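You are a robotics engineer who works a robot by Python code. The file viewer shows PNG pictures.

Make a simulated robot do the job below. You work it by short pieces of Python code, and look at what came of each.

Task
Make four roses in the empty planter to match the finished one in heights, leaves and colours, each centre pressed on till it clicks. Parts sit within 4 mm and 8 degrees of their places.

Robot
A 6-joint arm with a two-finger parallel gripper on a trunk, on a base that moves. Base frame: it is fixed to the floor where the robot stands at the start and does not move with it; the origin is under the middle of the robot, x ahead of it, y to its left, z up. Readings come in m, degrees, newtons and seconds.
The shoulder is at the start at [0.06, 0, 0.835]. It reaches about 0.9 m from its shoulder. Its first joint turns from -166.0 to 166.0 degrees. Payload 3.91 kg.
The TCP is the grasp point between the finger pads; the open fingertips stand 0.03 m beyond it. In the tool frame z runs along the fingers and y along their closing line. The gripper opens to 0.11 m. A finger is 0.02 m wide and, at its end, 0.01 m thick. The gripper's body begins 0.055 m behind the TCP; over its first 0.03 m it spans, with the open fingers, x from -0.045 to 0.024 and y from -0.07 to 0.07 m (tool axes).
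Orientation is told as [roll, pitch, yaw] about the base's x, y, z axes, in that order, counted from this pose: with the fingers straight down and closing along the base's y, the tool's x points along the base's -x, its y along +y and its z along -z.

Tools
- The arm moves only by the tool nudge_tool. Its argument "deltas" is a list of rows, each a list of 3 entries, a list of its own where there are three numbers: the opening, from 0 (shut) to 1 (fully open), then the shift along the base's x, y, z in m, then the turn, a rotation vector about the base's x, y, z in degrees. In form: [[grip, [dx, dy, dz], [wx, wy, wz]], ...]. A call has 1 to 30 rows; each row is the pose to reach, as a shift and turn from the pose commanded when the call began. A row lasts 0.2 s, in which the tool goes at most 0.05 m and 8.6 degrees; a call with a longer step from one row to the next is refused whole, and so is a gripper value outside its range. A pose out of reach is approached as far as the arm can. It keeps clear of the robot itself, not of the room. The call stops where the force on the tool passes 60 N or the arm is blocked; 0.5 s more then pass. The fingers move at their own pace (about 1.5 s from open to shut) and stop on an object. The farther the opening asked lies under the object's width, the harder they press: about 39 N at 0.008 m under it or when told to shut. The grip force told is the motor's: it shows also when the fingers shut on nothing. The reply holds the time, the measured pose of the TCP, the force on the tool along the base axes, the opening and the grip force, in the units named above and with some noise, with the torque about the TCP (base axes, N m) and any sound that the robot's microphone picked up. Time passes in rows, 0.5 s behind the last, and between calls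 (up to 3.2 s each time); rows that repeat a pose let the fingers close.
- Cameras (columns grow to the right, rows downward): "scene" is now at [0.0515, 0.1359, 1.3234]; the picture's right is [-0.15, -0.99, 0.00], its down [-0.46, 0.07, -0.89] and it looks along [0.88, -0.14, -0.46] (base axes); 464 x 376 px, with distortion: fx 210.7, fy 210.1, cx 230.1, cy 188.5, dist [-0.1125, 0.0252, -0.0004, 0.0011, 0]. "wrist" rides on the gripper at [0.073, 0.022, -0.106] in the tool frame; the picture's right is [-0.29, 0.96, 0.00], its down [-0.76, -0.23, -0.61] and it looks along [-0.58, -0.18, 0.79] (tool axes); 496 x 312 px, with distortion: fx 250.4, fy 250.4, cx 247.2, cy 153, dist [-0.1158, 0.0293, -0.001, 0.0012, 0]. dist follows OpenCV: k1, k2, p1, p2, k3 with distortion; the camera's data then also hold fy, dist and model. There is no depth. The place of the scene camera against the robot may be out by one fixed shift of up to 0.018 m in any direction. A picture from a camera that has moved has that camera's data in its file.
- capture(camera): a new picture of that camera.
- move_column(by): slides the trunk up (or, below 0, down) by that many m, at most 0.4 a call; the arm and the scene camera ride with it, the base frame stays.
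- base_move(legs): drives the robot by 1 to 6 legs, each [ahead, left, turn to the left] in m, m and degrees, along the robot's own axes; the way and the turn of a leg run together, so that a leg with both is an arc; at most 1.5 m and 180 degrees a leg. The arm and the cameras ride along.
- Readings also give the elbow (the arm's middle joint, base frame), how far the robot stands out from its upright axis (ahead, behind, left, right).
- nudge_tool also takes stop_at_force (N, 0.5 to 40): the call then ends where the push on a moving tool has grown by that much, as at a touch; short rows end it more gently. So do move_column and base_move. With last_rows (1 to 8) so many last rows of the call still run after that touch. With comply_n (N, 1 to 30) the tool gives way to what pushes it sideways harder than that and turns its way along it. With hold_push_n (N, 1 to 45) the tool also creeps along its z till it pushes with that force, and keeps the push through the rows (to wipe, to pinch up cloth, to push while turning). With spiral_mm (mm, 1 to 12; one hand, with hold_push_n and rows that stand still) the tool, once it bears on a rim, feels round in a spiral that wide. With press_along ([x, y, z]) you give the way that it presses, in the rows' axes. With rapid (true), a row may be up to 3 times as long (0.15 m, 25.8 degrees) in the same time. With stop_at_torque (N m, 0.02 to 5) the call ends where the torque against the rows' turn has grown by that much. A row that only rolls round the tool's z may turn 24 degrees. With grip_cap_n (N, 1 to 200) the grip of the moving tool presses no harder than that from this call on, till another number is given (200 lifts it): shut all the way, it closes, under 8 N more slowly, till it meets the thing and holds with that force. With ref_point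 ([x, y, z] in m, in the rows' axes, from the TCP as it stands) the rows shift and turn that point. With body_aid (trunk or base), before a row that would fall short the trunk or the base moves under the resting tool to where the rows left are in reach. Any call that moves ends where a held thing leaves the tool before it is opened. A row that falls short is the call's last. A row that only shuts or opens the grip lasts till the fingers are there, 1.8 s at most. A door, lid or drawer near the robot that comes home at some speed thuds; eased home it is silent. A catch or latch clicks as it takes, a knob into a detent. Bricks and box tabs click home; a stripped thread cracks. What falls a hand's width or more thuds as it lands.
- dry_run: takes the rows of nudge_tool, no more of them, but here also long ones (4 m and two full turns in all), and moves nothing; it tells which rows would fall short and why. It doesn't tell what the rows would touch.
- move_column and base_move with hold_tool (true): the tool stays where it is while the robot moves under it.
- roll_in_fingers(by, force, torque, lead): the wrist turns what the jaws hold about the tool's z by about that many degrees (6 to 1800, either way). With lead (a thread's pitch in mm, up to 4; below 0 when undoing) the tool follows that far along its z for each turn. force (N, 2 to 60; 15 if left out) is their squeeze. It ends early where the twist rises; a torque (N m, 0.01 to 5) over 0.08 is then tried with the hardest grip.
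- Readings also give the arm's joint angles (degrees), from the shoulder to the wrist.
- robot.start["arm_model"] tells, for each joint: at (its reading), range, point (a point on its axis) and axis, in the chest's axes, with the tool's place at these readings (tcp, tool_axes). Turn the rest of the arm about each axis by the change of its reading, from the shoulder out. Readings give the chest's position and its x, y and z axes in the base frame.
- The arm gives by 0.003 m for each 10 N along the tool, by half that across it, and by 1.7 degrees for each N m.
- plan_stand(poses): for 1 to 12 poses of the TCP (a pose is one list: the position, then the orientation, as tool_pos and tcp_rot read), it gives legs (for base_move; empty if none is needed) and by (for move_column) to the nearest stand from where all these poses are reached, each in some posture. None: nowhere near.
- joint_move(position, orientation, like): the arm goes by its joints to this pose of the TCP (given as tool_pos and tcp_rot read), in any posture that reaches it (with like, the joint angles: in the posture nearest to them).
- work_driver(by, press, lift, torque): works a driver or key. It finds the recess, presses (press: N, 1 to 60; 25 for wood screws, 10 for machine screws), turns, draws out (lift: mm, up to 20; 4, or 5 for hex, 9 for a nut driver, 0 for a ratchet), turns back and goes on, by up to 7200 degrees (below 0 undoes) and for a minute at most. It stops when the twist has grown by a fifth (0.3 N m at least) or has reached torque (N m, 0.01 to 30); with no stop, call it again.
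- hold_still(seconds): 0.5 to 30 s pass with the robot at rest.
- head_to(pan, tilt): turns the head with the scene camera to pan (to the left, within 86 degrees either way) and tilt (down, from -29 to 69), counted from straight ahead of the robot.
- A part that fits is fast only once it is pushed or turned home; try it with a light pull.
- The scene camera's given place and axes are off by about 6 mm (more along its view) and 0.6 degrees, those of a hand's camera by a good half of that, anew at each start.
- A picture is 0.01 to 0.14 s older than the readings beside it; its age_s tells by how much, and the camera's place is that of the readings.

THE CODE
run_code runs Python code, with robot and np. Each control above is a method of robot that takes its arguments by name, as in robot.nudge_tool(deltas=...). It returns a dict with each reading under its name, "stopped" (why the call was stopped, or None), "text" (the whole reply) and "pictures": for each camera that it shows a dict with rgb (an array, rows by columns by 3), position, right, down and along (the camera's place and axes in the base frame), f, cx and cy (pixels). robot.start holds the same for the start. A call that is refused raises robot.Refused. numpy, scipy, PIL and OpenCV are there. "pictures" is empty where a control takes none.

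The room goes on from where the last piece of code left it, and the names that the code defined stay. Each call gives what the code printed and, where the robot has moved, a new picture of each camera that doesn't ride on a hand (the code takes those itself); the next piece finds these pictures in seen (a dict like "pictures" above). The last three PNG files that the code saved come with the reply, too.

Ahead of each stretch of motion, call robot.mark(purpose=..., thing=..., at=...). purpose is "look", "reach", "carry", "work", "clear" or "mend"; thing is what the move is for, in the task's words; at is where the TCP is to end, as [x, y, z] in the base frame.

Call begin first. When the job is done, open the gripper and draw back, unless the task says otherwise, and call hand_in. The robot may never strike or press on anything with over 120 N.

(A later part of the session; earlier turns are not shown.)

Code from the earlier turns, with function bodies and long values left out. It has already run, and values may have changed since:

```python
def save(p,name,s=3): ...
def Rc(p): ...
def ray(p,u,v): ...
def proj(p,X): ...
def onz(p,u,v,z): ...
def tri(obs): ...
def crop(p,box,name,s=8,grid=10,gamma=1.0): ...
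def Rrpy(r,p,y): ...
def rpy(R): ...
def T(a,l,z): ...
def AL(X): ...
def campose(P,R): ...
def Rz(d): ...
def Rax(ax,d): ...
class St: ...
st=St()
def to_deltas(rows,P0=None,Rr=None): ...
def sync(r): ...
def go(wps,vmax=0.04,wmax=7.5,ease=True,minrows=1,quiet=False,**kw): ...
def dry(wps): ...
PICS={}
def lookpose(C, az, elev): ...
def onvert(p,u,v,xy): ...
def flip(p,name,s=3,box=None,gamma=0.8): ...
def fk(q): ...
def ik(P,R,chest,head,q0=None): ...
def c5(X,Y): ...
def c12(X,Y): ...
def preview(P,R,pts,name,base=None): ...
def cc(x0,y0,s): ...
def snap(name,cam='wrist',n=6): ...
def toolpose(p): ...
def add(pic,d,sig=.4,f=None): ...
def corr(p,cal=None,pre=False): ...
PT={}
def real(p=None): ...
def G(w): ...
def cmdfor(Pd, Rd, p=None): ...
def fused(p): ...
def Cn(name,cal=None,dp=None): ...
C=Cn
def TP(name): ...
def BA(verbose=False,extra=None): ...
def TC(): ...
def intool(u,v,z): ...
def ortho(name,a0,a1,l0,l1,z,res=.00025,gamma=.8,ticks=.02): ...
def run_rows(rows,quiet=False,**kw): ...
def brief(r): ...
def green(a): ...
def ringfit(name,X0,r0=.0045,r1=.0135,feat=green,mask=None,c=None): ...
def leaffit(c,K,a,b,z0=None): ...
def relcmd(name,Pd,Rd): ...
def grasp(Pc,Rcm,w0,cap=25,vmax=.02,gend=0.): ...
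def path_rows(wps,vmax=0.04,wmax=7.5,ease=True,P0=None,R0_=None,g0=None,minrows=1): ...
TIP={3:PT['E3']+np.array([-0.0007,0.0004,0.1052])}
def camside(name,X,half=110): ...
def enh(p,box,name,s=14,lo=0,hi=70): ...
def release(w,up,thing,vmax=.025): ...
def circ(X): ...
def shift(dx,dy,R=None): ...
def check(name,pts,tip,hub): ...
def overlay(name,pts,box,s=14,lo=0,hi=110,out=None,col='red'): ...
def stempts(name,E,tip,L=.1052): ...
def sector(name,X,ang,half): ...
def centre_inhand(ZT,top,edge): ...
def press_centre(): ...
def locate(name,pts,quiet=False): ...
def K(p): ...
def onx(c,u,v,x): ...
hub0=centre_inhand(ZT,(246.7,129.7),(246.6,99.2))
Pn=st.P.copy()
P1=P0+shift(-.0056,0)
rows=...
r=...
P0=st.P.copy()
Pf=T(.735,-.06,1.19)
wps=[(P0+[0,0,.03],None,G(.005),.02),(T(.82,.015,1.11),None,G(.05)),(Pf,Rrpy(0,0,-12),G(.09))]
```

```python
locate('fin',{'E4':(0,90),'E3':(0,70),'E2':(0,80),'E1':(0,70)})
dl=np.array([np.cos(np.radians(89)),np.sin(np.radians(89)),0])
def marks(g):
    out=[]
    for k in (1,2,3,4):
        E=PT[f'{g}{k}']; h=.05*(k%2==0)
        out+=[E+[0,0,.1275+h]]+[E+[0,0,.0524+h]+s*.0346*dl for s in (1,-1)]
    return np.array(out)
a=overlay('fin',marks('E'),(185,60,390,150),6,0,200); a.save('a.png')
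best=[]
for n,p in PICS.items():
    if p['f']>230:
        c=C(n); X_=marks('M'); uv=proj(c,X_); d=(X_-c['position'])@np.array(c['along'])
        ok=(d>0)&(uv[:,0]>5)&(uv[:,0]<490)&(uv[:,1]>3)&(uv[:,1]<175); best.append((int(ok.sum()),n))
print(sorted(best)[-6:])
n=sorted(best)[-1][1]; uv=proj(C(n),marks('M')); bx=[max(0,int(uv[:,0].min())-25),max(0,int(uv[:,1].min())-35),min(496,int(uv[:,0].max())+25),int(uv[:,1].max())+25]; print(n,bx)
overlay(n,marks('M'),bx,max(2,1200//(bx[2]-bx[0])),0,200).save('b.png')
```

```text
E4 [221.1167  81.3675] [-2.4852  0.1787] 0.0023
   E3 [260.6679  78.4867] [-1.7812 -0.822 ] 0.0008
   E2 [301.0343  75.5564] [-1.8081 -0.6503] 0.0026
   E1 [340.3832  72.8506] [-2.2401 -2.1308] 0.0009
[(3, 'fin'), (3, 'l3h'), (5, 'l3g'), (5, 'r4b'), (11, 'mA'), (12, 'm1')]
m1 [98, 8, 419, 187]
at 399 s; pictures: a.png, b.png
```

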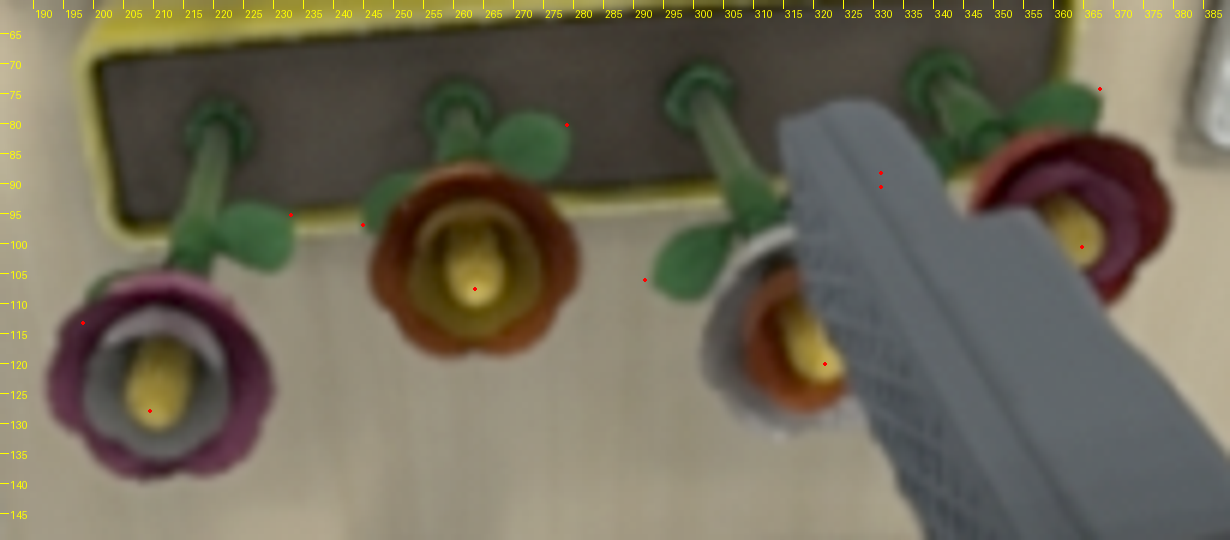

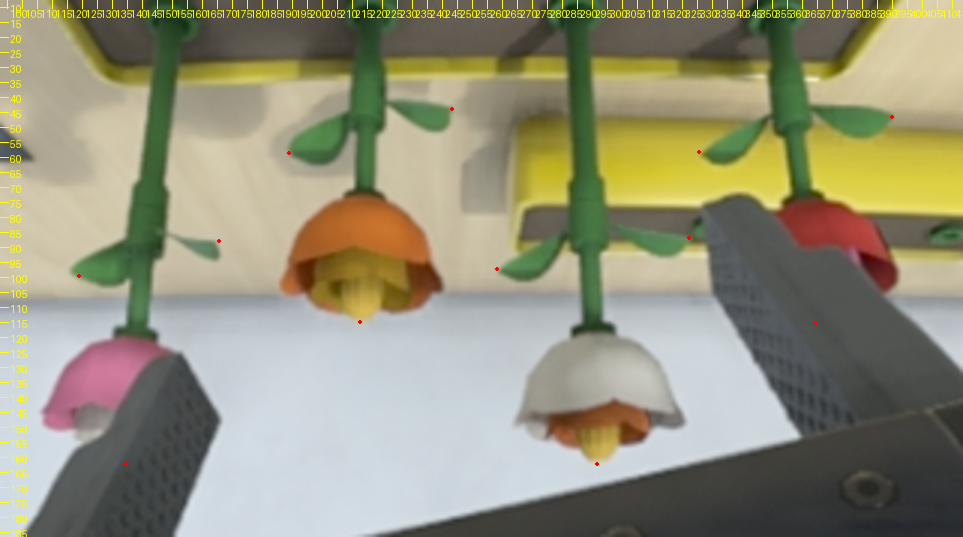

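Request:
hand_in()

```text
Handed in.
```

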